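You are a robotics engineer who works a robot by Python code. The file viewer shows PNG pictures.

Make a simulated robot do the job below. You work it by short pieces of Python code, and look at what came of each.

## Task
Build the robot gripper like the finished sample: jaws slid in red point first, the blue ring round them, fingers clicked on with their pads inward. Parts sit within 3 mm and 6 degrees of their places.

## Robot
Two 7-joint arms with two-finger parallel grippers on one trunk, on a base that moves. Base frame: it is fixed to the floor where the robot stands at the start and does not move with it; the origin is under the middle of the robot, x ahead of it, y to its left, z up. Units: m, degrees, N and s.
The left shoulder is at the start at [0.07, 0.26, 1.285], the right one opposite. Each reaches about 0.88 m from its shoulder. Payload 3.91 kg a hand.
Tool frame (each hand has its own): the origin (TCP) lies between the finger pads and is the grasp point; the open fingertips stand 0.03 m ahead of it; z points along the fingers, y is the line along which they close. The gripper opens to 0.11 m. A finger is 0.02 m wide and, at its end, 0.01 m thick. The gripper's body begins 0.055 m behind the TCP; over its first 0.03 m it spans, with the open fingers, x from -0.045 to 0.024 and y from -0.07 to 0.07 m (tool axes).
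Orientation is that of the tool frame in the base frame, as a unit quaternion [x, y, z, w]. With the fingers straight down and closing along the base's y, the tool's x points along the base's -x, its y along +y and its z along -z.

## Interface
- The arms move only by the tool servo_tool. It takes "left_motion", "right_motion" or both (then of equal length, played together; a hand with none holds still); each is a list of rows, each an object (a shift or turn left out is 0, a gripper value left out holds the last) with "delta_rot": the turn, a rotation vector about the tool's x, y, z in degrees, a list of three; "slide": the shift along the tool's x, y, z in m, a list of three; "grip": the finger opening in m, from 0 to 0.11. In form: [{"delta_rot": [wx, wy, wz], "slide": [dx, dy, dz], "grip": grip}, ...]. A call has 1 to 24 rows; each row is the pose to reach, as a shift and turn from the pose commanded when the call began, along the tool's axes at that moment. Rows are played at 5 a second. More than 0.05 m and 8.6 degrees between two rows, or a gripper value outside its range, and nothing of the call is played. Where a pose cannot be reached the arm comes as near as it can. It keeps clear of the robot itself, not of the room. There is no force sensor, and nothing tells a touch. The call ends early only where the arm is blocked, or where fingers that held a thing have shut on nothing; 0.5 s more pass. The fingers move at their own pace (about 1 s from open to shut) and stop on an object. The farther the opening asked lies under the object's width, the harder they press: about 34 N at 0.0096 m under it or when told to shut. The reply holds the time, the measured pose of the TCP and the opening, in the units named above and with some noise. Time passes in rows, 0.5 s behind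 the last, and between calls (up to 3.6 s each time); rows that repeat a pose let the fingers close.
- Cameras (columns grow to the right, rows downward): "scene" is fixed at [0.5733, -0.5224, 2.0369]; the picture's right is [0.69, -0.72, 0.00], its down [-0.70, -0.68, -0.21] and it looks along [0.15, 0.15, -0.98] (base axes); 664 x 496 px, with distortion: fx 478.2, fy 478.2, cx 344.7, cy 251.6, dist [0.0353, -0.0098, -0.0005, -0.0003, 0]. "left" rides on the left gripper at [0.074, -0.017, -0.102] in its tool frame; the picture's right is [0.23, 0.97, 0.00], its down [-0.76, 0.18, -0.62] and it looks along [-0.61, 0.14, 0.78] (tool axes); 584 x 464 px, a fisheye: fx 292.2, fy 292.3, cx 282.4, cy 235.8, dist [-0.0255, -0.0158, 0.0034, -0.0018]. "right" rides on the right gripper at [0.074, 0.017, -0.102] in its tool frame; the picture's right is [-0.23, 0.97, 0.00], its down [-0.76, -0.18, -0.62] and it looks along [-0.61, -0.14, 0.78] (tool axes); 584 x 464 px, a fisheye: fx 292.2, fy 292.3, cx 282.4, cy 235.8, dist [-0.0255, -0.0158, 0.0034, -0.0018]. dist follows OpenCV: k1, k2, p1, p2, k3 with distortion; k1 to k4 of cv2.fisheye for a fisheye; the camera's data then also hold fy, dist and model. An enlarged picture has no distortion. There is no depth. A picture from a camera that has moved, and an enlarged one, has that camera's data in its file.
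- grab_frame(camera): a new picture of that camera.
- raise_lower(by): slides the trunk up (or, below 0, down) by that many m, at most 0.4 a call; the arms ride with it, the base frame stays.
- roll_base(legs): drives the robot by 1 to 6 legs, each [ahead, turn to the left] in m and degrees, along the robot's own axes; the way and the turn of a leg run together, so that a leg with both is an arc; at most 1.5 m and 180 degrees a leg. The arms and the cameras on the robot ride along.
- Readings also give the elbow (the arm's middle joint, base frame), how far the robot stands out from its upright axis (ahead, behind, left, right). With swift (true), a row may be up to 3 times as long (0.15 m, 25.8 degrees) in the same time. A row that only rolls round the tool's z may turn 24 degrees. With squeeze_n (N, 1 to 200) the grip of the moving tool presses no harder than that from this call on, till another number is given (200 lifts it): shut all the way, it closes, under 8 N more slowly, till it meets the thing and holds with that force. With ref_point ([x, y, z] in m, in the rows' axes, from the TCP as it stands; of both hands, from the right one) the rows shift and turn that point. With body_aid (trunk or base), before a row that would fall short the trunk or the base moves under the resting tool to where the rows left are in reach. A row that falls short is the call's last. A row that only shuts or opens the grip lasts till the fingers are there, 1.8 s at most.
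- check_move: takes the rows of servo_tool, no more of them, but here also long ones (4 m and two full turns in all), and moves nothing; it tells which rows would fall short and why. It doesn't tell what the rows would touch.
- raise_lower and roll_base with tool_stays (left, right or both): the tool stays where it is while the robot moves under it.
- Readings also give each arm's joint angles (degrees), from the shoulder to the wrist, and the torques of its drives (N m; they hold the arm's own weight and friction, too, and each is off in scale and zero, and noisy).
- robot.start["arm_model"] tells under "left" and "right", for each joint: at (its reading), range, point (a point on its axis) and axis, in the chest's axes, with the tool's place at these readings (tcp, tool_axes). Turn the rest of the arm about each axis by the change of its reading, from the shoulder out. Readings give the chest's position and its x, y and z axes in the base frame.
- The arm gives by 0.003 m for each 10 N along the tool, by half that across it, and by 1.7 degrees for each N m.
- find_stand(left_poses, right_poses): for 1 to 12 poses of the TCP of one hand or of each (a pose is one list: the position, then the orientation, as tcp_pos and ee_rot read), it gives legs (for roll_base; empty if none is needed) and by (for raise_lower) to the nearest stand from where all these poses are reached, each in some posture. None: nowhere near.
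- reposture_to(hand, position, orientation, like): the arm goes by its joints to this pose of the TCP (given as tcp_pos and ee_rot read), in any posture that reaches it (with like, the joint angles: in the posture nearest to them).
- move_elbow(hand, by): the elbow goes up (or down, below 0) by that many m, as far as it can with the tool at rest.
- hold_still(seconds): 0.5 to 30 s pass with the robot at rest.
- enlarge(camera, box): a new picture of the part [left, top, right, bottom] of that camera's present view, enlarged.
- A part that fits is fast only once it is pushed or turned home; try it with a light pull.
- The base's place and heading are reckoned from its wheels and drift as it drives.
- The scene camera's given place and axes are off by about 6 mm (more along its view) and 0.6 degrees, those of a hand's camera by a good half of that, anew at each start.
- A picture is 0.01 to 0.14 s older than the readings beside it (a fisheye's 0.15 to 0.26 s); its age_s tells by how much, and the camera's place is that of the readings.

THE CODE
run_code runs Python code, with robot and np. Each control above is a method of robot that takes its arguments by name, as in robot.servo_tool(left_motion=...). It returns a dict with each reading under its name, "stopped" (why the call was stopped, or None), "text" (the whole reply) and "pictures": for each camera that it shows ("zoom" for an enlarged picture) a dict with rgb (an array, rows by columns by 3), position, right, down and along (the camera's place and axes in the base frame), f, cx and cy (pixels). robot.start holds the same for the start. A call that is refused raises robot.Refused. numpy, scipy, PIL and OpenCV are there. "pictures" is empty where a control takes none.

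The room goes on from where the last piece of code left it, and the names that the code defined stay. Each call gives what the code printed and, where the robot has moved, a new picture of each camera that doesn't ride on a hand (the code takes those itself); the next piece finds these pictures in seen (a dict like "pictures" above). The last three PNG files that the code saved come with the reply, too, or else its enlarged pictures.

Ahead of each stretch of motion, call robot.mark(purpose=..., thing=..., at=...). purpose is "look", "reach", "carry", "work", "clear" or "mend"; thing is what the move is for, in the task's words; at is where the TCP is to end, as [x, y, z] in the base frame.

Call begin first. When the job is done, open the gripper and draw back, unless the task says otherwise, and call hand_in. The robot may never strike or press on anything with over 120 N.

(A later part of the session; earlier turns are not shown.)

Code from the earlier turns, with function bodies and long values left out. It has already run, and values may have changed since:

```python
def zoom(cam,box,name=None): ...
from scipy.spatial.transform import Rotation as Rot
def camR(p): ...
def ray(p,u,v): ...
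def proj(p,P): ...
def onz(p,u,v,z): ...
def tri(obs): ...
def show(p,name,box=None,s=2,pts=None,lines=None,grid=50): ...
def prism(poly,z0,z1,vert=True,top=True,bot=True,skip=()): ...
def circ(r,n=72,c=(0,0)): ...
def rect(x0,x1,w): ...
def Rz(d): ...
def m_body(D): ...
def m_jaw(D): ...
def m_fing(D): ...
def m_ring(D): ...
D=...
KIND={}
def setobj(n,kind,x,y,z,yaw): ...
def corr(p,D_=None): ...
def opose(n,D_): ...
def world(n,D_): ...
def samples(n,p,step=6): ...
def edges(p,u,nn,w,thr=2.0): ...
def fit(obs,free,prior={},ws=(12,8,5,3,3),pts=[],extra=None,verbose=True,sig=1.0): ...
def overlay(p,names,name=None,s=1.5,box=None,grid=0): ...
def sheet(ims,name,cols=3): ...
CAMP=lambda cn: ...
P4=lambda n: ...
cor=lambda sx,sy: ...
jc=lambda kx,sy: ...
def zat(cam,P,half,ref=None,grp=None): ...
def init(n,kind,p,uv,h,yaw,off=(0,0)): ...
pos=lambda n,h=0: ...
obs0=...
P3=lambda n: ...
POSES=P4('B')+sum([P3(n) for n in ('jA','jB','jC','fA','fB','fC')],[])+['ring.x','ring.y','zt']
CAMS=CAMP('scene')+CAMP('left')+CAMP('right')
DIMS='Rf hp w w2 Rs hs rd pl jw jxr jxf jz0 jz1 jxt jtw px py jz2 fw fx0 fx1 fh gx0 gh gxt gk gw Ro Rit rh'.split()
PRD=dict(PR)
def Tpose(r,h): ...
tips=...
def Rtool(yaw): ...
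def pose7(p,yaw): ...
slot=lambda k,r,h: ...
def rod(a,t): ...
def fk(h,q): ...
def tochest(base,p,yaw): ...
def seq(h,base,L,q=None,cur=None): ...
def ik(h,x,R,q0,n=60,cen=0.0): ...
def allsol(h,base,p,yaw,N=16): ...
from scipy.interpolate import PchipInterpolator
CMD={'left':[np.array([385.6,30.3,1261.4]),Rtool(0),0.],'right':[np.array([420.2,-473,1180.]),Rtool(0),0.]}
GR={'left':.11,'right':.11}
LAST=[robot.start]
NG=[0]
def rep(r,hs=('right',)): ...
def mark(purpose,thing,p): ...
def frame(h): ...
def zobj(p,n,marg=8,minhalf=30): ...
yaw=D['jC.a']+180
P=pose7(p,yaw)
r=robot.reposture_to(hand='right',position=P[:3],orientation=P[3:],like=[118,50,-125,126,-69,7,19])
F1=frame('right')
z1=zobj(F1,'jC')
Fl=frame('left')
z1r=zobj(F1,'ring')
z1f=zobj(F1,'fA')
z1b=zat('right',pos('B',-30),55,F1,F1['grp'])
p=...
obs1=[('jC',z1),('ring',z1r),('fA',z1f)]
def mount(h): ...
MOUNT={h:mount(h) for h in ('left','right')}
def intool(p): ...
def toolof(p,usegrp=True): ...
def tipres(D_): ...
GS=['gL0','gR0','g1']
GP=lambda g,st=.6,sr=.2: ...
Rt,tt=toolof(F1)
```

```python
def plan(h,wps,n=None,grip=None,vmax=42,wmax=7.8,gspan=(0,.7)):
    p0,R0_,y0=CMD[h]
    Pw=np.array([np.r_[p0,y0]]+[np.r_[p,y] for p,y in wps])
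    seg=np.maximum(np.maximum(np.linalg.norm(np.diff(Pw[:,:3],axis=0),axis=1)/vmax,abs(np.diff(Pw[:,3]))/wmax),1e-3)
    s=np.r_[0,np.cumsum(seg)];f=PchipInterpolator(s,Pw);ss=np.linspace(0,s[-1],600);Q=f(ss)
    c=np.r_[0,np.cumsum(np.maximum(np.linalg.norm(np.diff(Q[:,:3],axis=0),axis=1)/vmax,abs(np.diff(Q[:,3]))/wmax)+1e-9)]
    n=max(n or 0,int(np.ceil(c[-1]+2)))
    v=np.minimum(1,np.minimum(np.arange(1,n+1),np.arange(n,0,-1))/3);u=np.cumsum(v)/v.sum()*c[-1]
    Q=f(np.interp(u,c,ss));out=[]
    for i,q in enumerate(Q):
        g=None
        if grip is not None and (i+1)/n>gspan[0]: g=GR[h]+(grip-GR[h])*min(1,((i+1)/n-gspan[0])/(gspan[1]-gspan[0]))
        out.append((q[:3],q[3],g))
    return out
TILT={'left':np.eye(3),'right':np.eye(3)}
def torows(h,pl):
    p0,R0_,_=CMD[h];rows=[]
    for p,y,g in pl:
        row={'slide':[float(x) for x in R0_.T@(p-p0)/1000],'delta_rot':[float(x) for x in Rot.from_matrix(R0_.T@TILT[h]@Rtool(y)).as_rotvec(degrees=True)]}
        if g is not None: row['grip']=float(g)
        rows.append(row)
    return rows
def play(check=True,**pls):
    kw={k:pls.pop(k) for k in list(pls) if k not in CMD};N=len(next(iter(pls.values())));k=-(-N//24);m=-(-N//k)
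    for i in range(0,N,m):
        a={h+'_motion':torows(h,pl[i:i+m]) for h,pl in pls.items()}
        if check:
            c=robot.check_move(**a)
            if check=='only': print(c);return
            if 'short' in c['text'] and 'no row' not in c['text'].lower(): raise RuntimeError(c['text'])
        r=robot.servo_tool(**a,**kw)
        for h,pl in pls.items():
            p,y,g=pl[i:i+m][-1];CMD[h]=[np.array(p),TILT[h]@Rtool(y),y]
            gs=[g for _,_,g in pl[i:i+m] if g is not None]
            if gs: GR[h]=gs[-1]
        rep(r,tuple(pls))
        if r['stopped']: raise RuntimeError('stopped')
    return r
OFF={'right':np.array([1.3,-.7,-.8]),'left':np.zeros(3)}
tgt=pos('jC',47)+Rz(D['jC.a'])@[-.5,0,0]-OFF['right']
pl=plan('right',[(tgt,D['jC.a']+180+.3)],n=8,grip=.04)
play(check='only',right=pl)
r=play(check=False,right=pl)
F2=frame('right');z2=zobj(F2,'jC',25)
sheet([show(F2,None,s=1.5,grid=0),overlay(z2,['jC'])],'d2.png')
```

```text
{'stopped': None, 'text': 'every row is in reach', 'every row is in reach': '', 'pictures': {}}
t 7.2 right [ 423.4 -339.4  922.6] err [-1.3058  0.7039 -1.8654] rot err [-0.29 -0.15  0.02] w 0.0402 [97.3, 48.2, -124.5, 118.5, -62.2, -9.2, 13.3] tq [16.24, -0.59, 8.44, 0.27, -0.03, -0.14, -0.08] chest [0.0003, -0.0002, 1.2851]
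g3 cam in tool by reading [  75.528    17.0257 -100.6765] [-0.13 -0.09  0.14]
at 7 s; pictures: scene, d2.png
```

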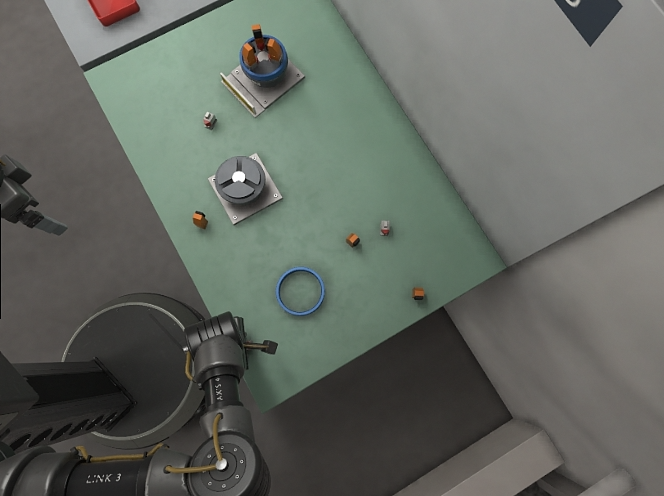

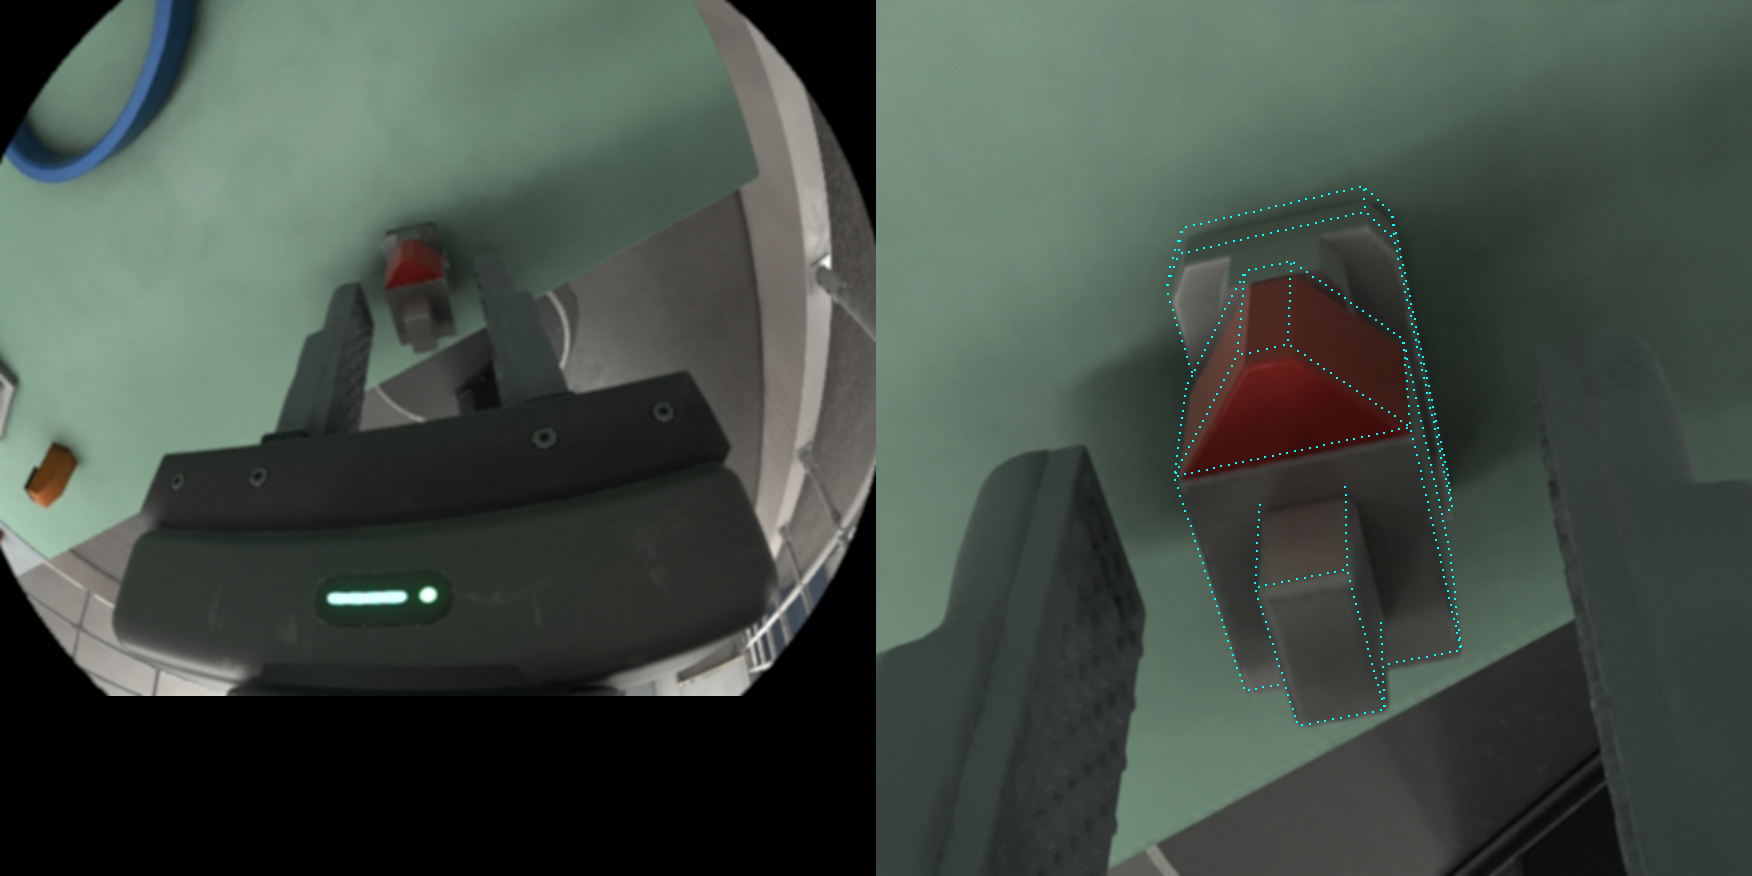

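```python
F2=frame('right');z2=zobj(F2,'jC',25);z2f=zobj(F2,'fA');z2r=zat('right',pos('ring',10)+[-45,10,0],45,F2,F2['grp'])
g=F2['grp'];obs2=[('jC',z2),('fA',z2f),('ring',z2r)]
fit(obs2,CAMP(g),GP(g,2,.5),ws=(14,10,6,3),sig=2.5)
def report(F,h='right'):
    Rt,tt=toolof(F);print('true tcp',tt,'minus cmd',tt-CMD[h][0],'rot',Rot.from_matrix(Rt@CMD[h][1].T).as_rotvec(degrees=True));return Rt,tt
Rt,tt=report(F2);print('jaw in tool',Rt.T@(pos('jC')-tt))
print(proj(corr(intool(z2)),np.array([[sx*9.6,sy*20.1,30] for sx in(1,-1) for sy in (-1,1)])/1000))
sheet([overlay(z2,['jC'],s=1.5,grid=50),overlay(z2f,['fA'],s=1.5)],'d3.png',2)
```

```text
g4 cam in tool by reading [  75.528    17.0257 -100.6765] [-0.13 -0.09  0.14]
g4.tx=0.73(0.19), g4.ty=-0.20(0.07), g4.tz=2.01(0.12), g4.rx=-0.35(0.03), g4.ry=-0.27(0.06), g4.rz=0.11(0.02)
[('jC', 'right', 425, 0.95), ('fA', 'right', 171, 0.42), ('ring', 'right', 361, 0.43)]
true tcp [ 425.7565 -340.8786  922.8916] minus cmd [ 1.0507 -0.7747 -1.5737] rot [-0.5486 -0.3142 -0.029 ]
jaw in tool [ 0.1869 -0.4096 46.2292]
[[142.5536 296.4679]
 [433.5032 234.2115]
 [183.787  409.1838]
 [454.8479 355.4804]]
at 7 s; pictures: d3.png
```

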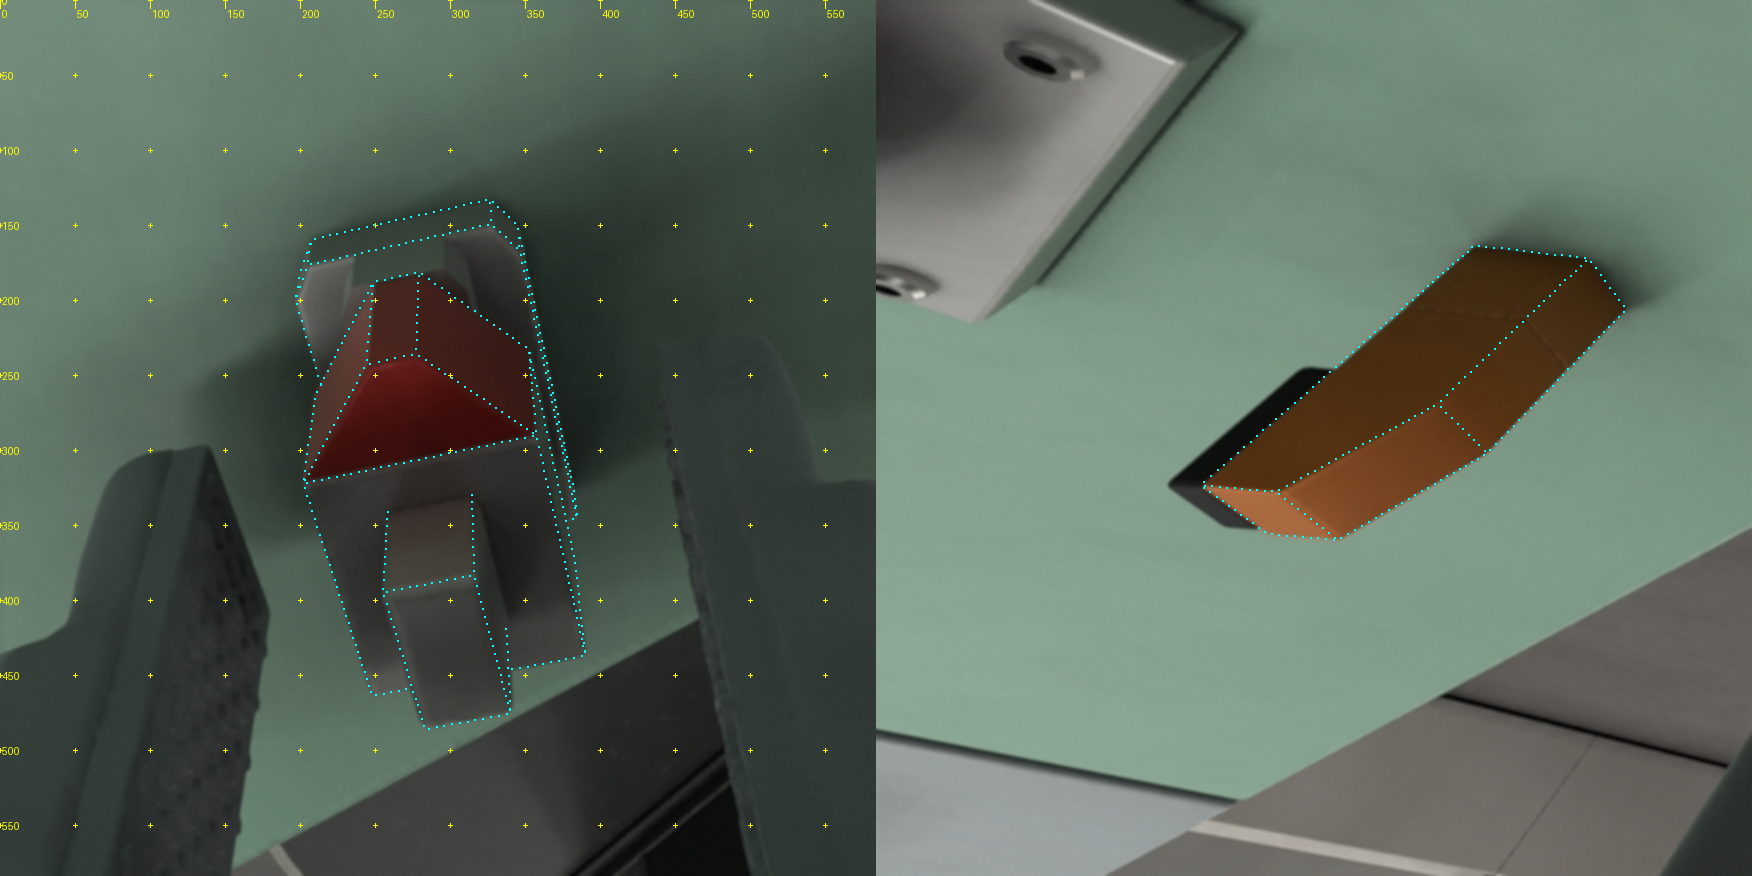

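```python
Fl=frame('left');zx=zat('left',pos('jC',25),22,Fl,'gL0')
tp=np.array([[sx*9.6,sy*20.5,30] for sx in(1,-1) for sy in (-1,1)])
im=show(zx,None,s=1.5,pts=proj(corr(zx),(tp@Rt.T+tt)/1000))
za=zoom('right',[215,178,265,228]);zb_=zoom('right',[295,155,345,205])
for z in (za,zb_): z['cam']='right'
sheet([im,overlay(zx,['jC'])]+[show(z,None,s=1.5,pts=proj(corr(intool(z)),tp/1000)) for z in (za,zb_)],'d4.png',2)
```

```text
g5 cam in tool by reading [  73.3  -17.4 -102.7] [-0.01  0.01 -0.13]
at 7 s; pictures: d4.png
```

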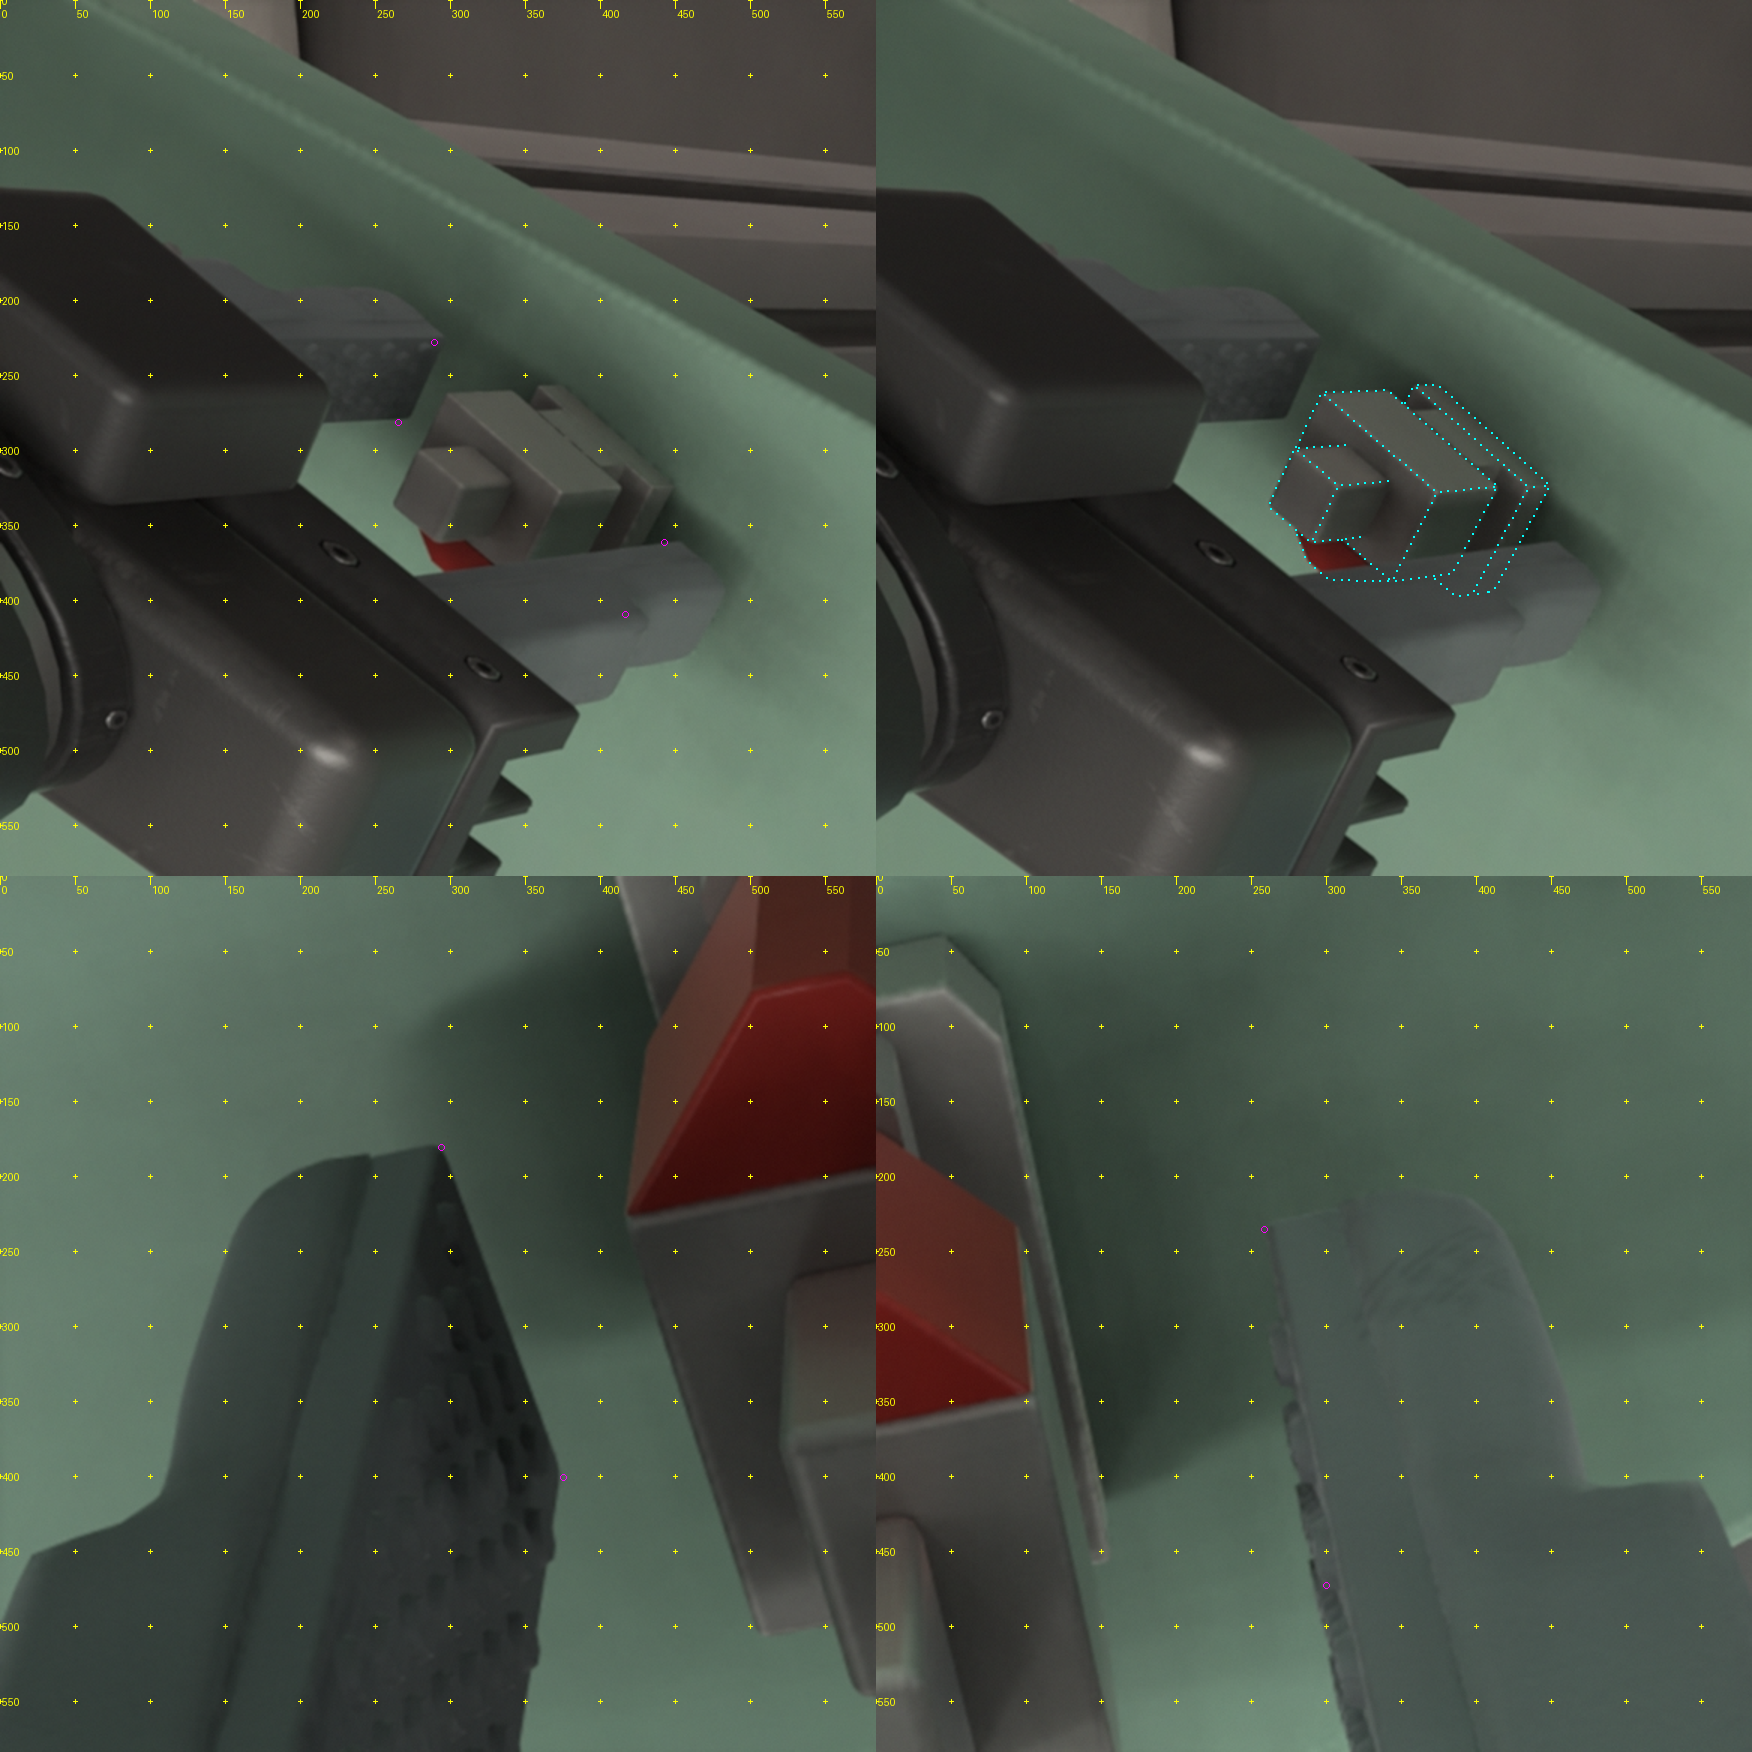

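```python
za['grp']=zb_['grp']=F2['grp']
zx['grp']=Fl['grp']
for a in CAMP('')+[]: D[Fl['grp']+a]=D['gL0'+a]
m_=np.ones(zx['rgb'].shape[:2],bool);m_[358:]=False;zx['mask']=m_
fit([('jC',zx)],[Fl['grp']+'.tx',Fl['grp']+'.ty'],ws=(5,3))
for o in ([(corr(zx),273,277),(corr(zb_),266,228)],[(corr(zx),453,361),(corr(za),373,397)]):
    X,e=tri(o);print(Rt.T@(X*1000-tt),X[2]*1000-D['zt'],e)
D['tipd']=.8;D['w2h']=20.1
def tipres(D_):
    r=[]
    for h,p,sy,uvs in tips:
        for sx,uv in zip((1,-1),uvs):
            r+=list((proj(corr(intool(p),D_),np.array([D_['tipx']+sx*D_['tipw'],sy*(55.1+D_['tipd']),D_['tipz']])/1000)[0]-uv)/2.0)
    T=lambda sx,sy:np.array([D_['tipx']+sx*D_['tipw'],sy*(D_['w2h']+D_['tipd']),D_['tipz']])/1000
    for p,sx,sy,uv in ((za,1,-1,(292,179)),(za,-1,-1,(373,397)),(zb_,1,1,(266,228))):
        r+=list((proj(corr(intool(p),D_),T(sx,sy))[0]-uv)/3)
    q=corr(za,{**D_,**{k:0. for k in CAMP('right')}});Rm,tm=MOUNT['right'];R_=camR(q)@Rm.T;t_=q['position']-R_@tm
    for sx,sy,uv in ((-1,1,(295,225)),(1,1,(273,277)),(-1,-1,(453,361))):
        r+=list((proj(corr(zx,D_),R_@T(sx,sy)+t_)[0]-uv)/1.5)
    return r
GS=['gL0','gR0','g1',F2['grp'],Fl['grp']]
for g in GS: PRD.update(GP(g,.7,.25))
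PRD.update(tipd=(.7,.6),w2h=(20.1,.2))
for h in ('left','right'):
    for a in 'xyz': PRD[h+'.t'+a]=(0,4)
OBSG=obs0+obs1+[('B',z1b)]+obs2+[('jC',zx)]
fit(OBSG,POSES+CAMS+DIMS+['tipw','tipz','tipx','tipd','w2h']+sum([CAMP(g) for g in GS],[]),PRD,ws=(4,3),sig=2.5,extra=tipres)
print(np.round(tipres(D),1))
Rt,tt=report(F2);print('jaw in tool',Rt.T@(pos('jC')-tt));report(F1)
```

```text
g5.tx=-0.29(0.04), g5.ty=0.43(0.05)
[('jC', 'left', 142, 0.55)]
[ 8.436  21.1241 33.2652] 13.14120671937917 [0.0, 0.0]
[-10.782  -21.3058  32.5545] 13.471139531288486 [0.0, 0.0]
B.x=694.67(0.69), B.y=-57.20(0.69), B.z=947.76(0.84), B.a=164.52(0.12), jA.x=758.82(0.98), jA.y=139.41(0.90), jA.a=-159.37(0.25), jB.x=866.62(0.74), jB.y=-379.77(0.87), jB.a=-138.15(0.30), jC.x=426.16(0.41), jC.y=-341.35(0.40), jC.a=-37.06(0.14), fA.x=557.25(0.64), fA.y=-48.30(0.56), fA.a=27.25(0.26), fB.x=784.28(0.65), fB.y=-345.80(0.75), fB.a=-89.35(0.41), fC.x=800.77(0.78), fC.y=-547.85(0.83), fC.a=-139.23(0.38), ring.x=608.41(0.49), ring.y=-343.71(0.52), zt=878.29(0.86), scene.tx=-2.01(1.32), scene.ty=4.77(1.06), scene.tz=1.05(1.45), scene.rx=0.27(0.04), scene.ry=0.19(0.07), scene.rz=-0.37(0.10), left.tx=0.57(0.45), left.ty=0.89(0.62), left.tz=1.56(0.76), left.rx=-0.08(0.15), left.ry=0.15(0.14), left.rz=-0.36(0.12), right.tx=0.08(0.31), right.ty=0.65(0.54), right.tz=-7.05(0.64), right.rx=0.34(0.11), right.ry=0.06(0.11), right.rz=0.21(0.10), Rf=60.24(0.10), hp=60.00(0.15), w=5.95(0.07), w2=8.05(0.37), Rs=50.09(0.09), hs=13.91(0.10), rd=15.25(0.12), pl=69.90(0.09), jw=9.92(0.02), jxr=-11.83(0.07), jxf=11.01(0.07), jz0=13.90(0.14), jz1=30.03(0.12), jxt=20.02(0.08), jtw=2.03(0.06), px=6.97(0.05), py=3.70(0.04), jz2=42.86(0.16), fw=10.62(0.03), fx0=-11.92(0.13), fx1=19.85(0.08), fh=6.08(0.13), gx0=-10.89(0.07), gh=52.05(0.13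), gxt=-0.65(0.08), gk=33.96(0.32), gw=9.86(0.03), Ro=57.93(0.08), Rit=52.18(0.08), rh=18.27(0.14), tipw=9.72(0.09), tipz=30.11(0.68), tipx=-0.15(0.26), tipd=0.91(0.16), w2h=20.22(0.14), gL0.tx=0.18(0.62), gL0.ty=0.52(0.56), gL0.tz=0.19(0.53), gL0.rx=0.11(0.13), gL0.ry=-0.11(0.15), gL0.rz=0.11(0.14), gR0.tx=0.29(0.57), gR0.ty=-0.55(0.53), gR0.tz=0.50(0.46), gR0.rx=-0.07(0.10), gR0.ry=-0.08(0.12), gR0.rz=0.16(0.11), g1.tx=-0.25(0.47), g1.ty=0.15(0.43), g1.tz=-1.63(0.41), g1.rx=0.10(0.11), g1.ry=0.20(0.11), g1.rz=-0.53(0.11), g4.tx=-0.02(0.46), g4.ty=-0.16(0.42), g4.tz=1.03(0.44), g4.rx=-0.19(0.11), g4.ry=-0.19(0.12), g4.rz=0.08(0.11), g5.tx=0.05(0.68), g5.ty=0.12(0.68), g5.tz=-0.05(0.68), g5.rx=0.13(0.14), g5.ry=-0.11(0.17), g5.rz=0.10(0.19)
[('B', 'scene', 503, 0.68), ('B', 'left', 470, 0.23), ('B', 'left', 359, 0.17), ('B', 'right', 268, 0.32), ('jC', 'right', 272, 0.46), ('jC', 'left', 263, 0.66), ('jA', 'left', 197, 0.37), ('jA', 'right', 257, 0.37), ('fA', 'left', 139, 0.35), ('fA', 'right', 124, 0.42), ('fC', 'left', 123, 0.3), ('ring', 'scene', 338, 0.39), ('ring', 'left', 296, 0.46), ('ring', 'right', 230, 0.35), ('jA', 'scene', 279, 0.47), ('jB', 'scene', 315, 0.48), ('jC', 'scene', 315, 0.71), ('fA', 'scene', 164, 0.47), ('fB', 'scene', 136, 0.27), ('fC', 'scene', 136, 0.39), ('jC', 'right', 474, 0.53), ('ring', 'right', 222, 0.23), ('fA', 'right', 176, 0.26), ('B', 'right', 449, 0.28), ('jC', 'right', 424, 0.59), ('fA', 'right', 172, 0.36), ('ring', 'right', 366, 0.44), ('jC', 'left', 142, 0.62)]
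[-0.4  1.2  0.  -0.6  0.4 -1.3 -0.5  0.5  0.  -0.1  0.3 -0.3  0.7 -0.2  0.2 -1.5  0.  -0.3 -0.1  0.4 -0.7  1.   0.6 -0.5 -1.   0.7 -0.   0. ]
true tcp [ 424.9073 -340.5163  922.1358] minus cmd [ 0.2014 -0.4123 -2.3296] rot [-0.3861 -0.2427 -0.0602]
jaw in tool [ 1.1722 -0.2083 43.86  ]
true tcp [ 427.5527 -341.0048 1058.5536] minus cmd [  2.8469  -0.9009 134.0883] rot [ 0.28    0.1111 -0.5542]
at 7 s; pictures: none, as the robot has not moved
```

```python
p,_,y=CMD['right'];p=p+[0.5,-.3,3.5]
mark('reach','jaw',p)
r=play(check=False,right=[(p,y,.032),(p,y,.026),(p,y,0.)])
def look(h,names,extra_obs=(),ws=(12,8,5,3),st=2,sr=.5):
    F=frame(h);obs=[(n,zobj(F,n,12)) for n in names];g=F['grp']
    fit(obs,CAMP(g),GP(g,st,sr),ws=ws,sig=2.5);return F,obs
F3=frame('right');z3=zobj(F3,'jC',15);z3f=zobj(F3,'fA');z3r=zat('right',pos('ring',10)+[-45,10,0],45,F3,F3['grp']);g=F3['grp']
for a in CAMP(''): D[g+a]=D[F2['grp']+a]
fit([('fA',z3f),('ring',z3r)],CAMP(g),{g+a:(D[F2['grp']+a],.5 if '.t' in a else .2) for a in CAMP('')},ws=(10,6,3),sig=2.5)
Rt,tt=report(F3)
fit([('jC',z3)],P3('jC'),ws=(12,8,4,3));print('jaw in tool',Rt.T@(pos('jC')-tt))
sheet([show(F3,None,s=1.5,grid=0),overlay(z3,['jC'])],'d5.png')
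```

```text
t 8.3 right [ 424.6 -340.4  926.3] err [-0.6058  0.0039 -1.6654] rot err [-0.25 -0.04  0.02] w 0.0194 [97.8, 48.5, -124.3, 118.6, -62.5, -8.6, 13.3] tq [16.3, -1.1, 8.09, 0.1, -0.07, -0.01, -0.06] chest [0.0001, -0.0, 1.2851]
g6 cam in tool by reading [  73.9973   17.4677 -101.312 ] [-0.13 -0.14  0.09]
g6.tx=0.86(0.22), g6.ty=-0.78(0.12), g6.tz=0.61(0.34), g6.rx=-0.26(0.04), g6.ry=-0.28(0.09), g6.rz=0.04(0.03)
[('fA', 'right', 174, 0.35), ('ring', 'right', 379, 0.43)]
true tcp [ 425.7791 -341.5885  925.9053] minus cmd [ 0.5732 -1.1846 -2.06  ] rot [-0.3743 -0.2723 -0.0923]
jC.x=425.75(0.01), jC.y=-341.42(0.01), jC.a=-36.83(0.08)
[('jC', 'right', 410, 0.56)]
jaw in tool [-0.4951 -0.2274 47.6173]
at 8 s; pictures: scene, d5.png
```

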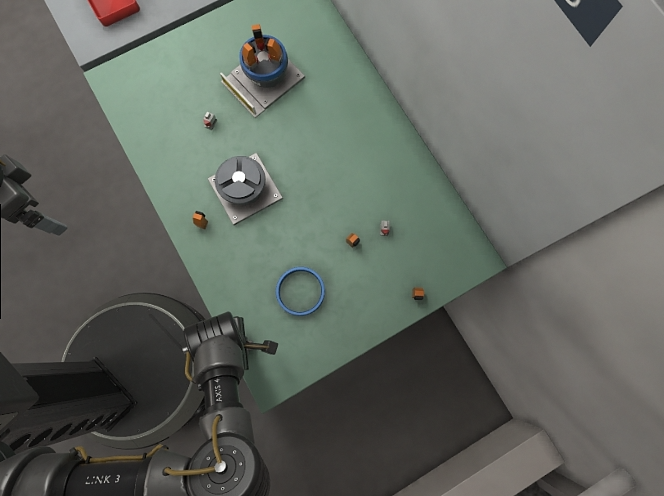

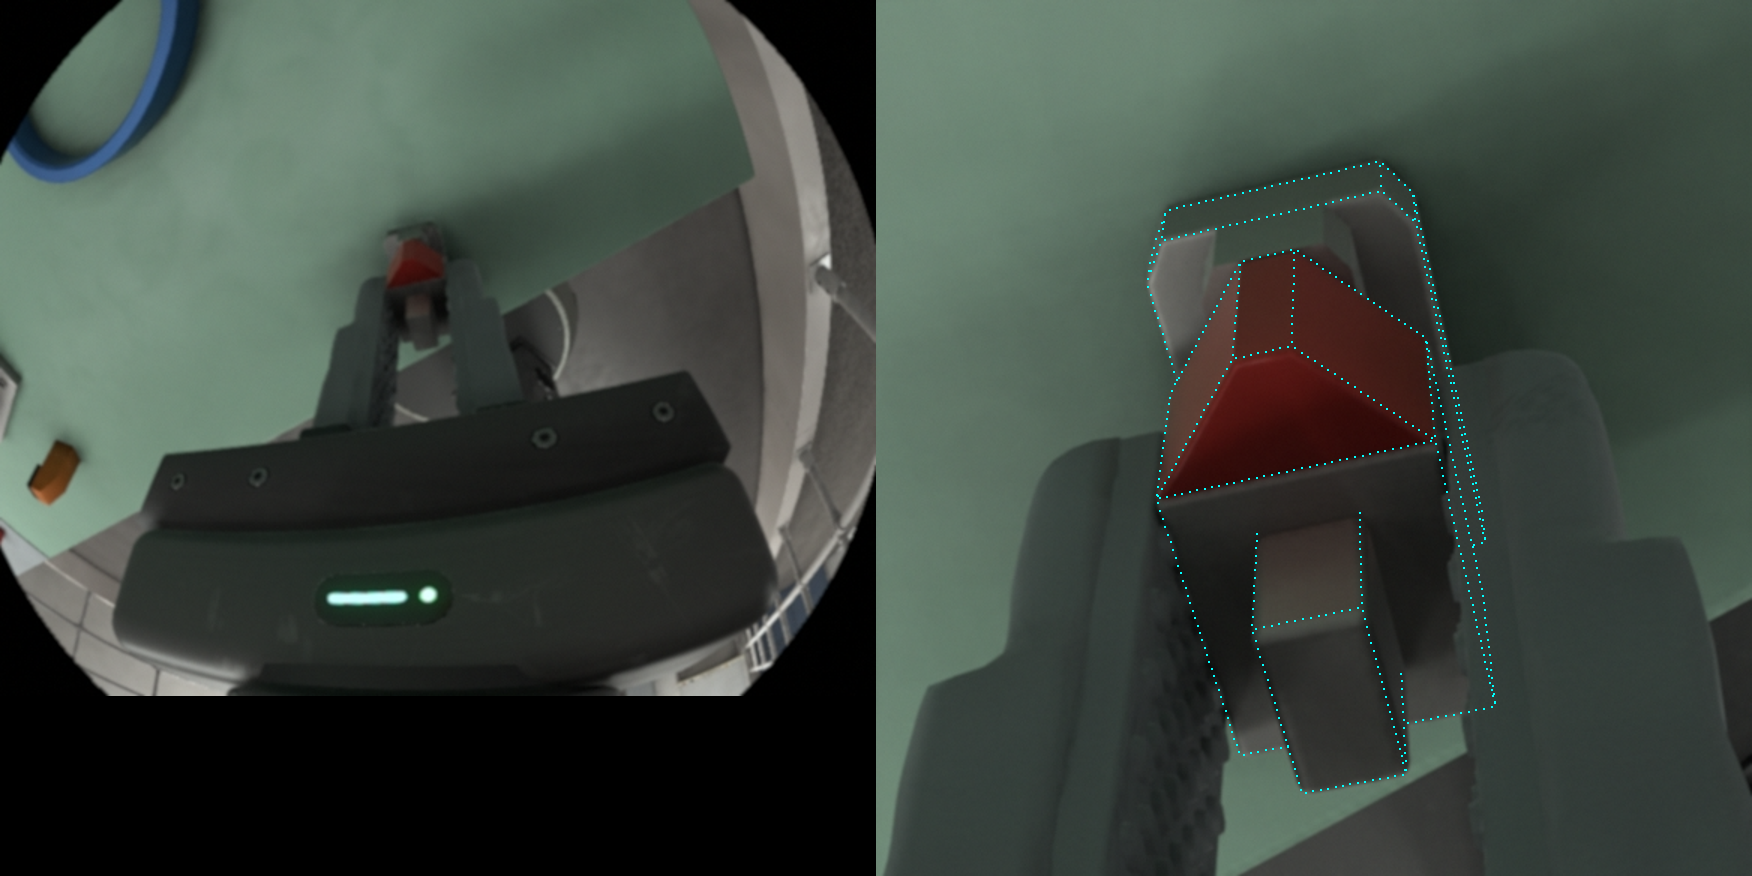

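```python
HELD={}
def sethold(h,n,F):
    Rt,tt=toolof(F);R,t=opose(n,D);HELD[h]=(n,Rt.T@R,Rt.T@(t-tt));print('held',n,HELD[h][2],Rot.from_matrix(np.round(HELD[h][1]).T@HELD[h][1]).as_rotvec(degrees=True))
sethold('right','jC',F3);ZH={'right':z3}
p,_,y=CMD['right']
plr=plan('right',[(p+[0,6,50],y+1),(np.array([400,-190,1045.]),155),(np.array([385,-45,1045.]),164.5)],n=24)
pll=plan('left',[(np.array([500,225,1130.]),165)],n=24,grip=.04)
print(len(plr),len(pll))
def play(check=True,**pls):
    kw={k:pls.pop(k) for k in list(pls) if k not in CMD};N=len(next(iter(pls.values())));k=-(-N//24);m=-(-N//k)
    for i in range(0,N,m):
        a={h+'_motion':torows(h,pl[i:i+m]) for h,pl in pls.items()}
        if check:
            c=robot.check_move(**a)
            if check=='only': print(c['text']);return
            if c['text'].strip()!='every row is in reach': raise RuntimeError(c['text'])
        r=robot.servo_tool(**a,**kw)
        for h,pl in pls.items():
            p,y,g=pl[i:i+m][-1];CMD[h]=[np.array(p),TILT[h]@Rtool(y),y]
            gs=[g for _,_,g in pl[i:i+m] if g is not None]
            if gs: GR[h]=gs[-1]
        rep(r,tuple(pls))
        if r['stopped']: raise RuntimeError('stopped')
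    return r
mark('carry','jaw',slot(0,80,55))
r=play(right=plr,left=pll)
print(r['stands out'],r['robot x, y, heading'])
r0=r
r=robot.roll_base(legs=[[0.22,0]]);print(r['text'])
```

```text
held jC [-0.4951 -0.2274 47.6173] [0.1367 0.4423 0.0095]
24 24
STOPPED stopped in row 5 (right hand): the held thing left the tool; the commanded pose is now the measured one t: 9.7
left_tcp_pos: [0.4054, 0.0661, 1.2396]
left_ee_rot: [-0.251, 0.968, 0.0, -0.002]
left_width: 0.0889
left_joint angles: [132.7, 11.7, -100.5, 114.8, -69.7, 37.4, -134.9]
left_joint torques: [24.84, 3.37, 5.5, -3.96, 0.15, -0.03, -0.2]
left_elbow: [0.3527, 0.3081, 1.534]
right_tcp_pos: [0.4255, -0.3271, 0.9893]
right_ee_rot: [0.954, -0.301, 0.001, 0.0]
right_width: 0.0
right_joint angles: [105.9, 48.4, -121.1, 124.2, -68.4, -1.9, 17.5]
right_joint torques: [15.83, -2.99, 8.4, -1.51, -0.01, -0.08, 0.01]
right_elbow: [0.335, -0.5235, 1.3421]
left joints allow a turn about the tool's z of: [
t 9.7 right [ 425.5 -327.1  989.3] err [  40.5 -282.1  -55.7] rot err [ -0.02  -0.11 -19.52] w 0.0 [105.9, 48.4, -121.1, 124.2, -68.4, -1.9, 17.5] tq [15.83, -2.99, 8.4, -1.51, -0.01, -0.08, 0.01] chest [-0.0002, 0.0019, 1.2855]
t 9.7 left [ 405.4   66.1 1239.6] err [ -94.6 -158.9  109.6] rot err [  -0.29    0.04 -135.93] w 0.0889 [132.7, 11.7, -100.5, 114.8, -69.7, 37.4, -134.9] tq [24.84, 3.37, 5.5, -3.96, 0.15, -0.03, -0.2] chest [-0.0002, 0.0019, 1.2855]
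Traceback (most recent call last):
  File "code25", line 27, in <module>
    r=play(right=plr,left=pll)
  File "code25", line 24, in play
    if r['stopped']: raise RuntimeError('stopped')
                     ^^^^^^^^^^^^^^^^^^^^^^^^^^^^^
RuntimeError: stopped
at 10 s; pictures: scene
```

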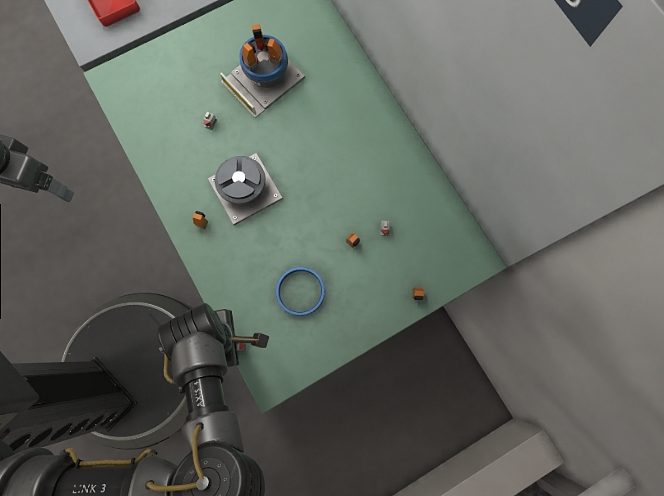

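```python
print(LAST[0]['text'])
def resync(hs=('left','right')):
    for h in hs:
        R,t=Tpose(LAST[0],h);y=np.degrees(np.arctan2(-R[1,0],-R[0,0]));y=y+360*round((YREF[h]-y)/360);CMD[h]=[t*1000,R,y];GR[h]=LAST[0][h+'_width']
YREF={'left':130,'right':150};resync();print(CMD)
F4=frame('right');Fl=frame('left');z4=zobj(F4,'jC',25);zx2=zat('left',pos('jC',50),35,Fl,'gL0')
sheet([show(F4,None,s=1.3,grid=0),overlay(z4,['jC'],s=1.3),overlay(zx2,['jC'],s=1.3),show(zoom('right',[215,160,345,290]),None,s=1.3,grid=0)],'d6.png',2)
```

```text
t: 9.7
left_tcp_pos: [0.4054, 0.0661, 1.2396]
left_ee_rot: [-0.251, 0.968, 0.0, -0.002]
left_width: 0.0889
left_joint angles: [132.7, 11.7, -100.5, 114.8, -69.7, 37.4, -134.9]
left_joint torques: [24.84, 3.37, 5.5, -3.96, 0.15, -0.03, -0.2]
left_elbow: [0.3527, 0.3081, 1.534]
right_tcp_pos: [0.4255, -0.3271, 0.9893]
right_ee_rot: [0.954, -0.301, 0.001, 0.0]
right_width: 0.0
right_joint angles: [105.9, 48.4, -121.1, 124.2, -68.4, -1.9, 17.5]
right_joint torques: [15.83, -2.99, 8.4, -1.51, -0.01, -0.08, 0.01]
right_elbow: [0.335, -0.5235, 1.3421]
left joints allow a turn about the tool's z of: [40.0, -300.0]
right joints allow a turn about the tool's z of: [150.0, -190.0]
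trunk travel left (down, up): [-0.795, 0.145]
robot x, y, heading: [0.0003, 0.002, 0.1]
stands out: [0.499, 0.284, 0.375, 0.602]
chest position: [-0.0002, 0.0019, 1.2855]
chest axes: [[1.0, 0.0, -0.0002], [0.0, 1.0, -0.0008], [0.0002, 0.0008, 1.0]]
stopped in row 5 (right hand): the held thing left the tool; the commanded pose is now the measured one
{'left': [array([ 405.4,   66.1, 1239.6]), array([[-0.874 , -0.4859, -0.0039],
       [-0.4859,  0.874 , -0.001 ],
       [ 0.0039,  0.001 , -1.    ]]), np.float64(29.073129779310104)], 'right': [array([ 425.5, -327.1,  989.3]), array([[ 0.8189, -0.5739,  0.0019],
       [-0.5739, -0.8189, -0.0006],
       [ 0.0019, -0.0006, -1.    ]]), np.float64(144.97757601851671)]}
g7 cam in tool by reading [  73.8687   18.644  -101.3706] [ 0.1  -0.07  0.19]
g8 cam in tool by reading [  72.9073  -16.1043 -102.0347] [-0.01  0.13 -0.14]
at 10 s; pictures: d6.png
```

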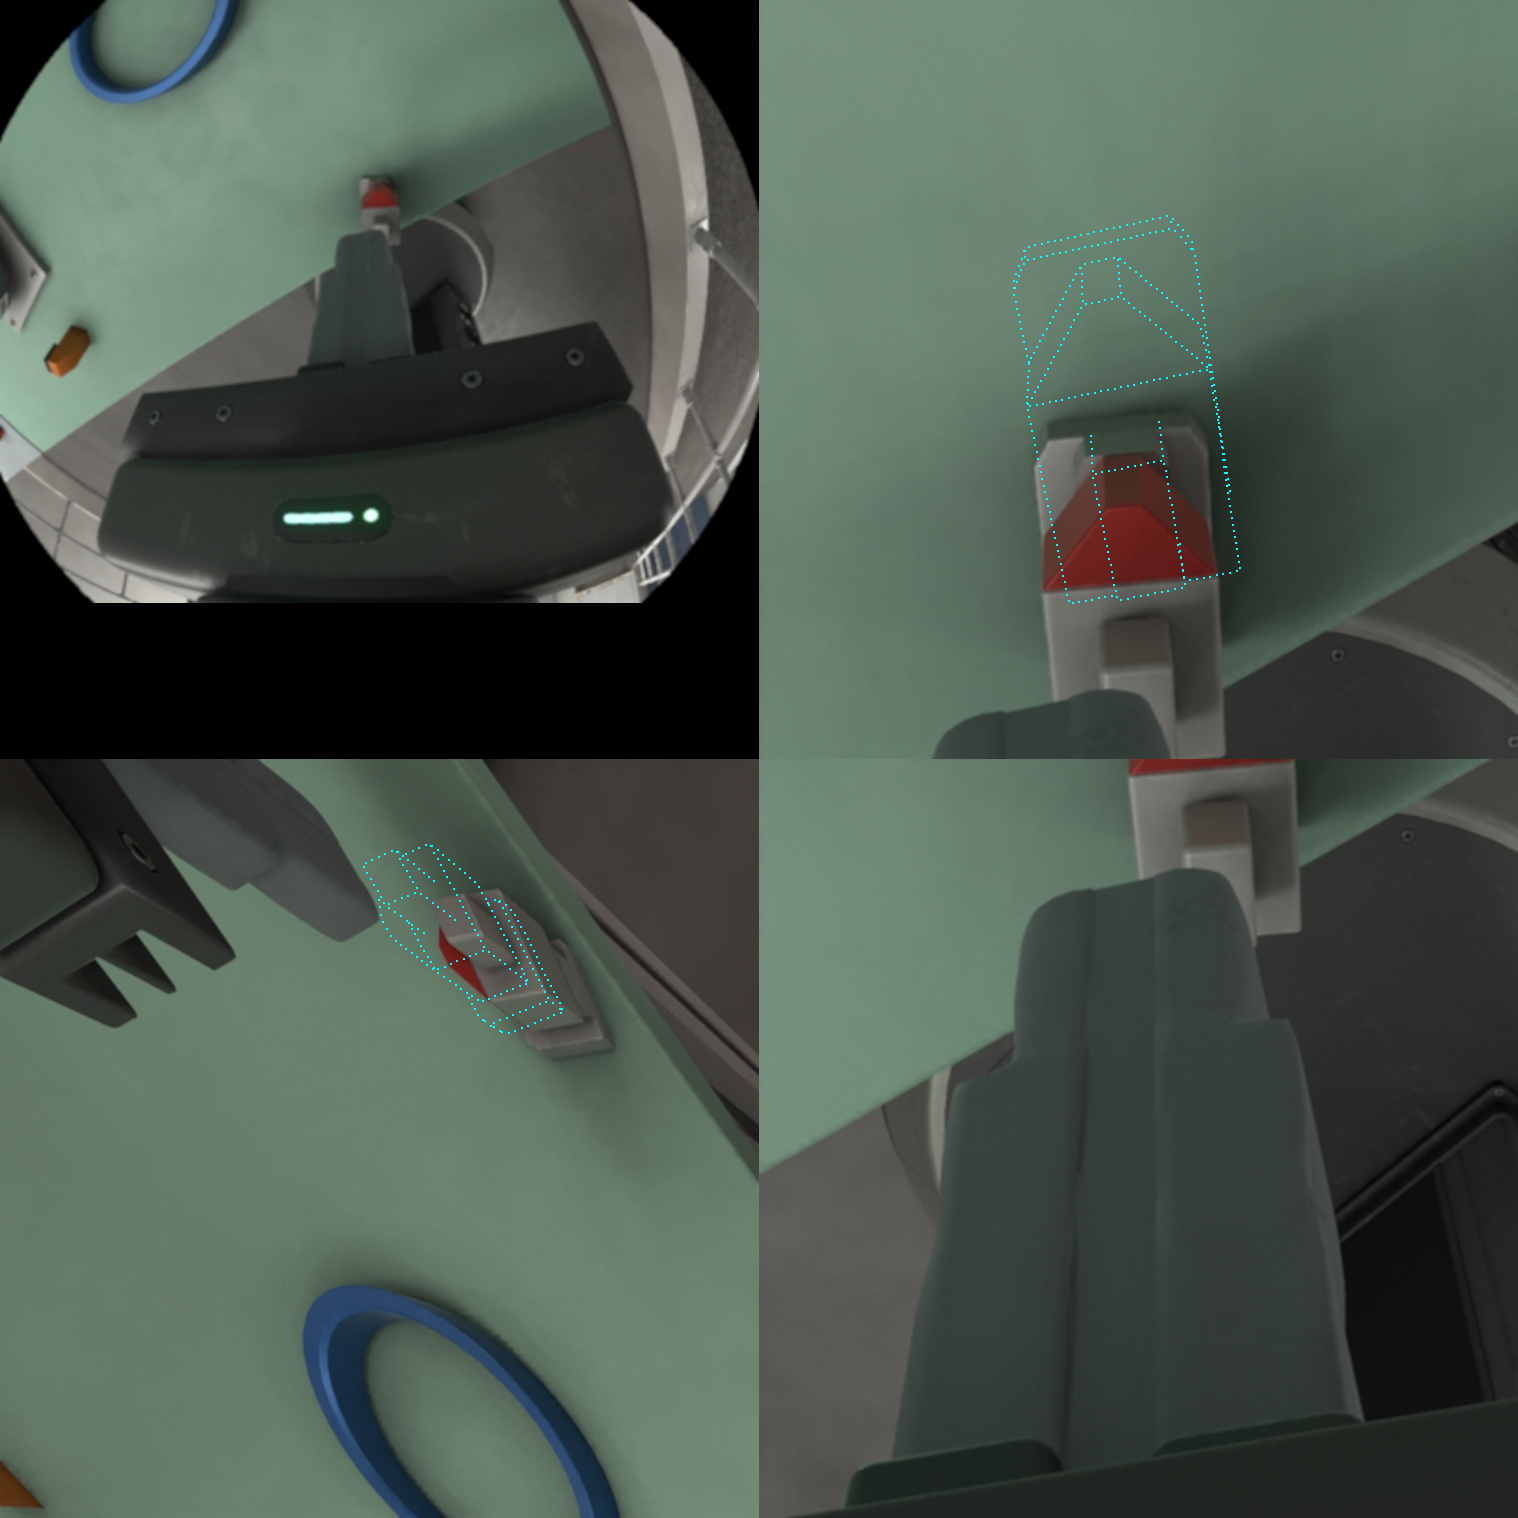

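```python
zc=zoom('right',[215,160,345,290]);zc['cam']='right'
def ontool(p,u,v,z):
    o,d=ray(corr(intool(p)),u,v);return (o+d*(z/1000-o[2])/d[2])*1000
print('open40',ontool(za,247,186,30),ontool(zb_,313,217,30))
print('grip',ontool(z3,162,292,30),ontool(z3,407,239,30))
print('shut',ontool(zc,257,101,30),ontool(zc,306,90,30))
g=F4['grp'];z4f=zobj(F4,'fA');z4r=zat('right',pos('ring',10)+[-45,10,0],45,F4,g)
fit([('fA',z4f),('ring',z4r)],CAMP(g),GP(g,.7,.25),ws=(14,8,4,3),sig=2.5)
a=onz(corr(z4),(1043-759)/1.3,593/1.3,(D['zt']+30)/1000)*1000;b=onz(corr(z4),(1217-759)/1.3,576/1.3,(D['zt']+30)/1000)*1000
ang=np.degrees(np.arctan2(*(a-b)[1::-1]))-90;c_=(a+b)/2-Rz(ang)@[11,0,0];old=pos('jC');setobj('jC','jaw',c_[0],c_[1],D['zt'],ang)
z4=zobj(F4,'jC',25);fit([('jC',z4)],P3('jC'),ws=(8,4,3));print('moved',pos('jC')-old)
report(F4)
e1=onz(corr(F4),470,94,D['zt']/1000)*1000;e2=onz(corr(F4),37,346,D['zt']/1000)*1000;print(e1,e2)
n_=Rz(-15.6)[:,0];print('edge',e1@n_,e2@n_,'jaw',pos('jC')@n_)
z3b=dict(z3);z3b['rgb']=(255*(z3['rgb']/255.)**.6).astype(np.uint8)
sheet([overlay(z4,['jC']),show(z3b,None,s=2.2,box=[100,130,500,530],grid=0)],'d7.png')
```

```text
open40 [  9.7514 -24.4273  30.    ] [ 9.891  24.5441 30.    ]
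grip [  9.7259 -14.1167  30.    ] [ 9.8006 13.9402 30.    ]
shut [ 9.6065 -3.1531 30.    ] [ 9.6753  2.9644 30.    ]
g7.tx=0.78(0.40), g7.ty=-1.49(0.20), g7.tz=-0.96(0.47), g7.rx=-0.19(0.07), g7.ry=-0.22(0.11), g7.rz=0.03(0.03)
[('fA', 'right', 185, 0.29), ('ring', 'right', 361, 0.52)]
jC.x=412.66(0.02), jC.y=-328.08(0.02), jC.a=-42.66(0.11)
[('jC', 'right', 274, 0.68)]
moved [-13.0815  13.3416   0.    ]
true tcp [ 425.8678 -330.1921  987.1996] minus cmd [ 0.3678 -3.0921 -2.1004] rot [-0.3098 -0.2385 -0.1589]
[ 348.3962 -481.5656  878.2853] [601.0805 423.9469 878.2853]
edge 465.06470718764007 464.93051719664334 jaw 485.6893626458056
at 10 s; pictures: d7.png
```

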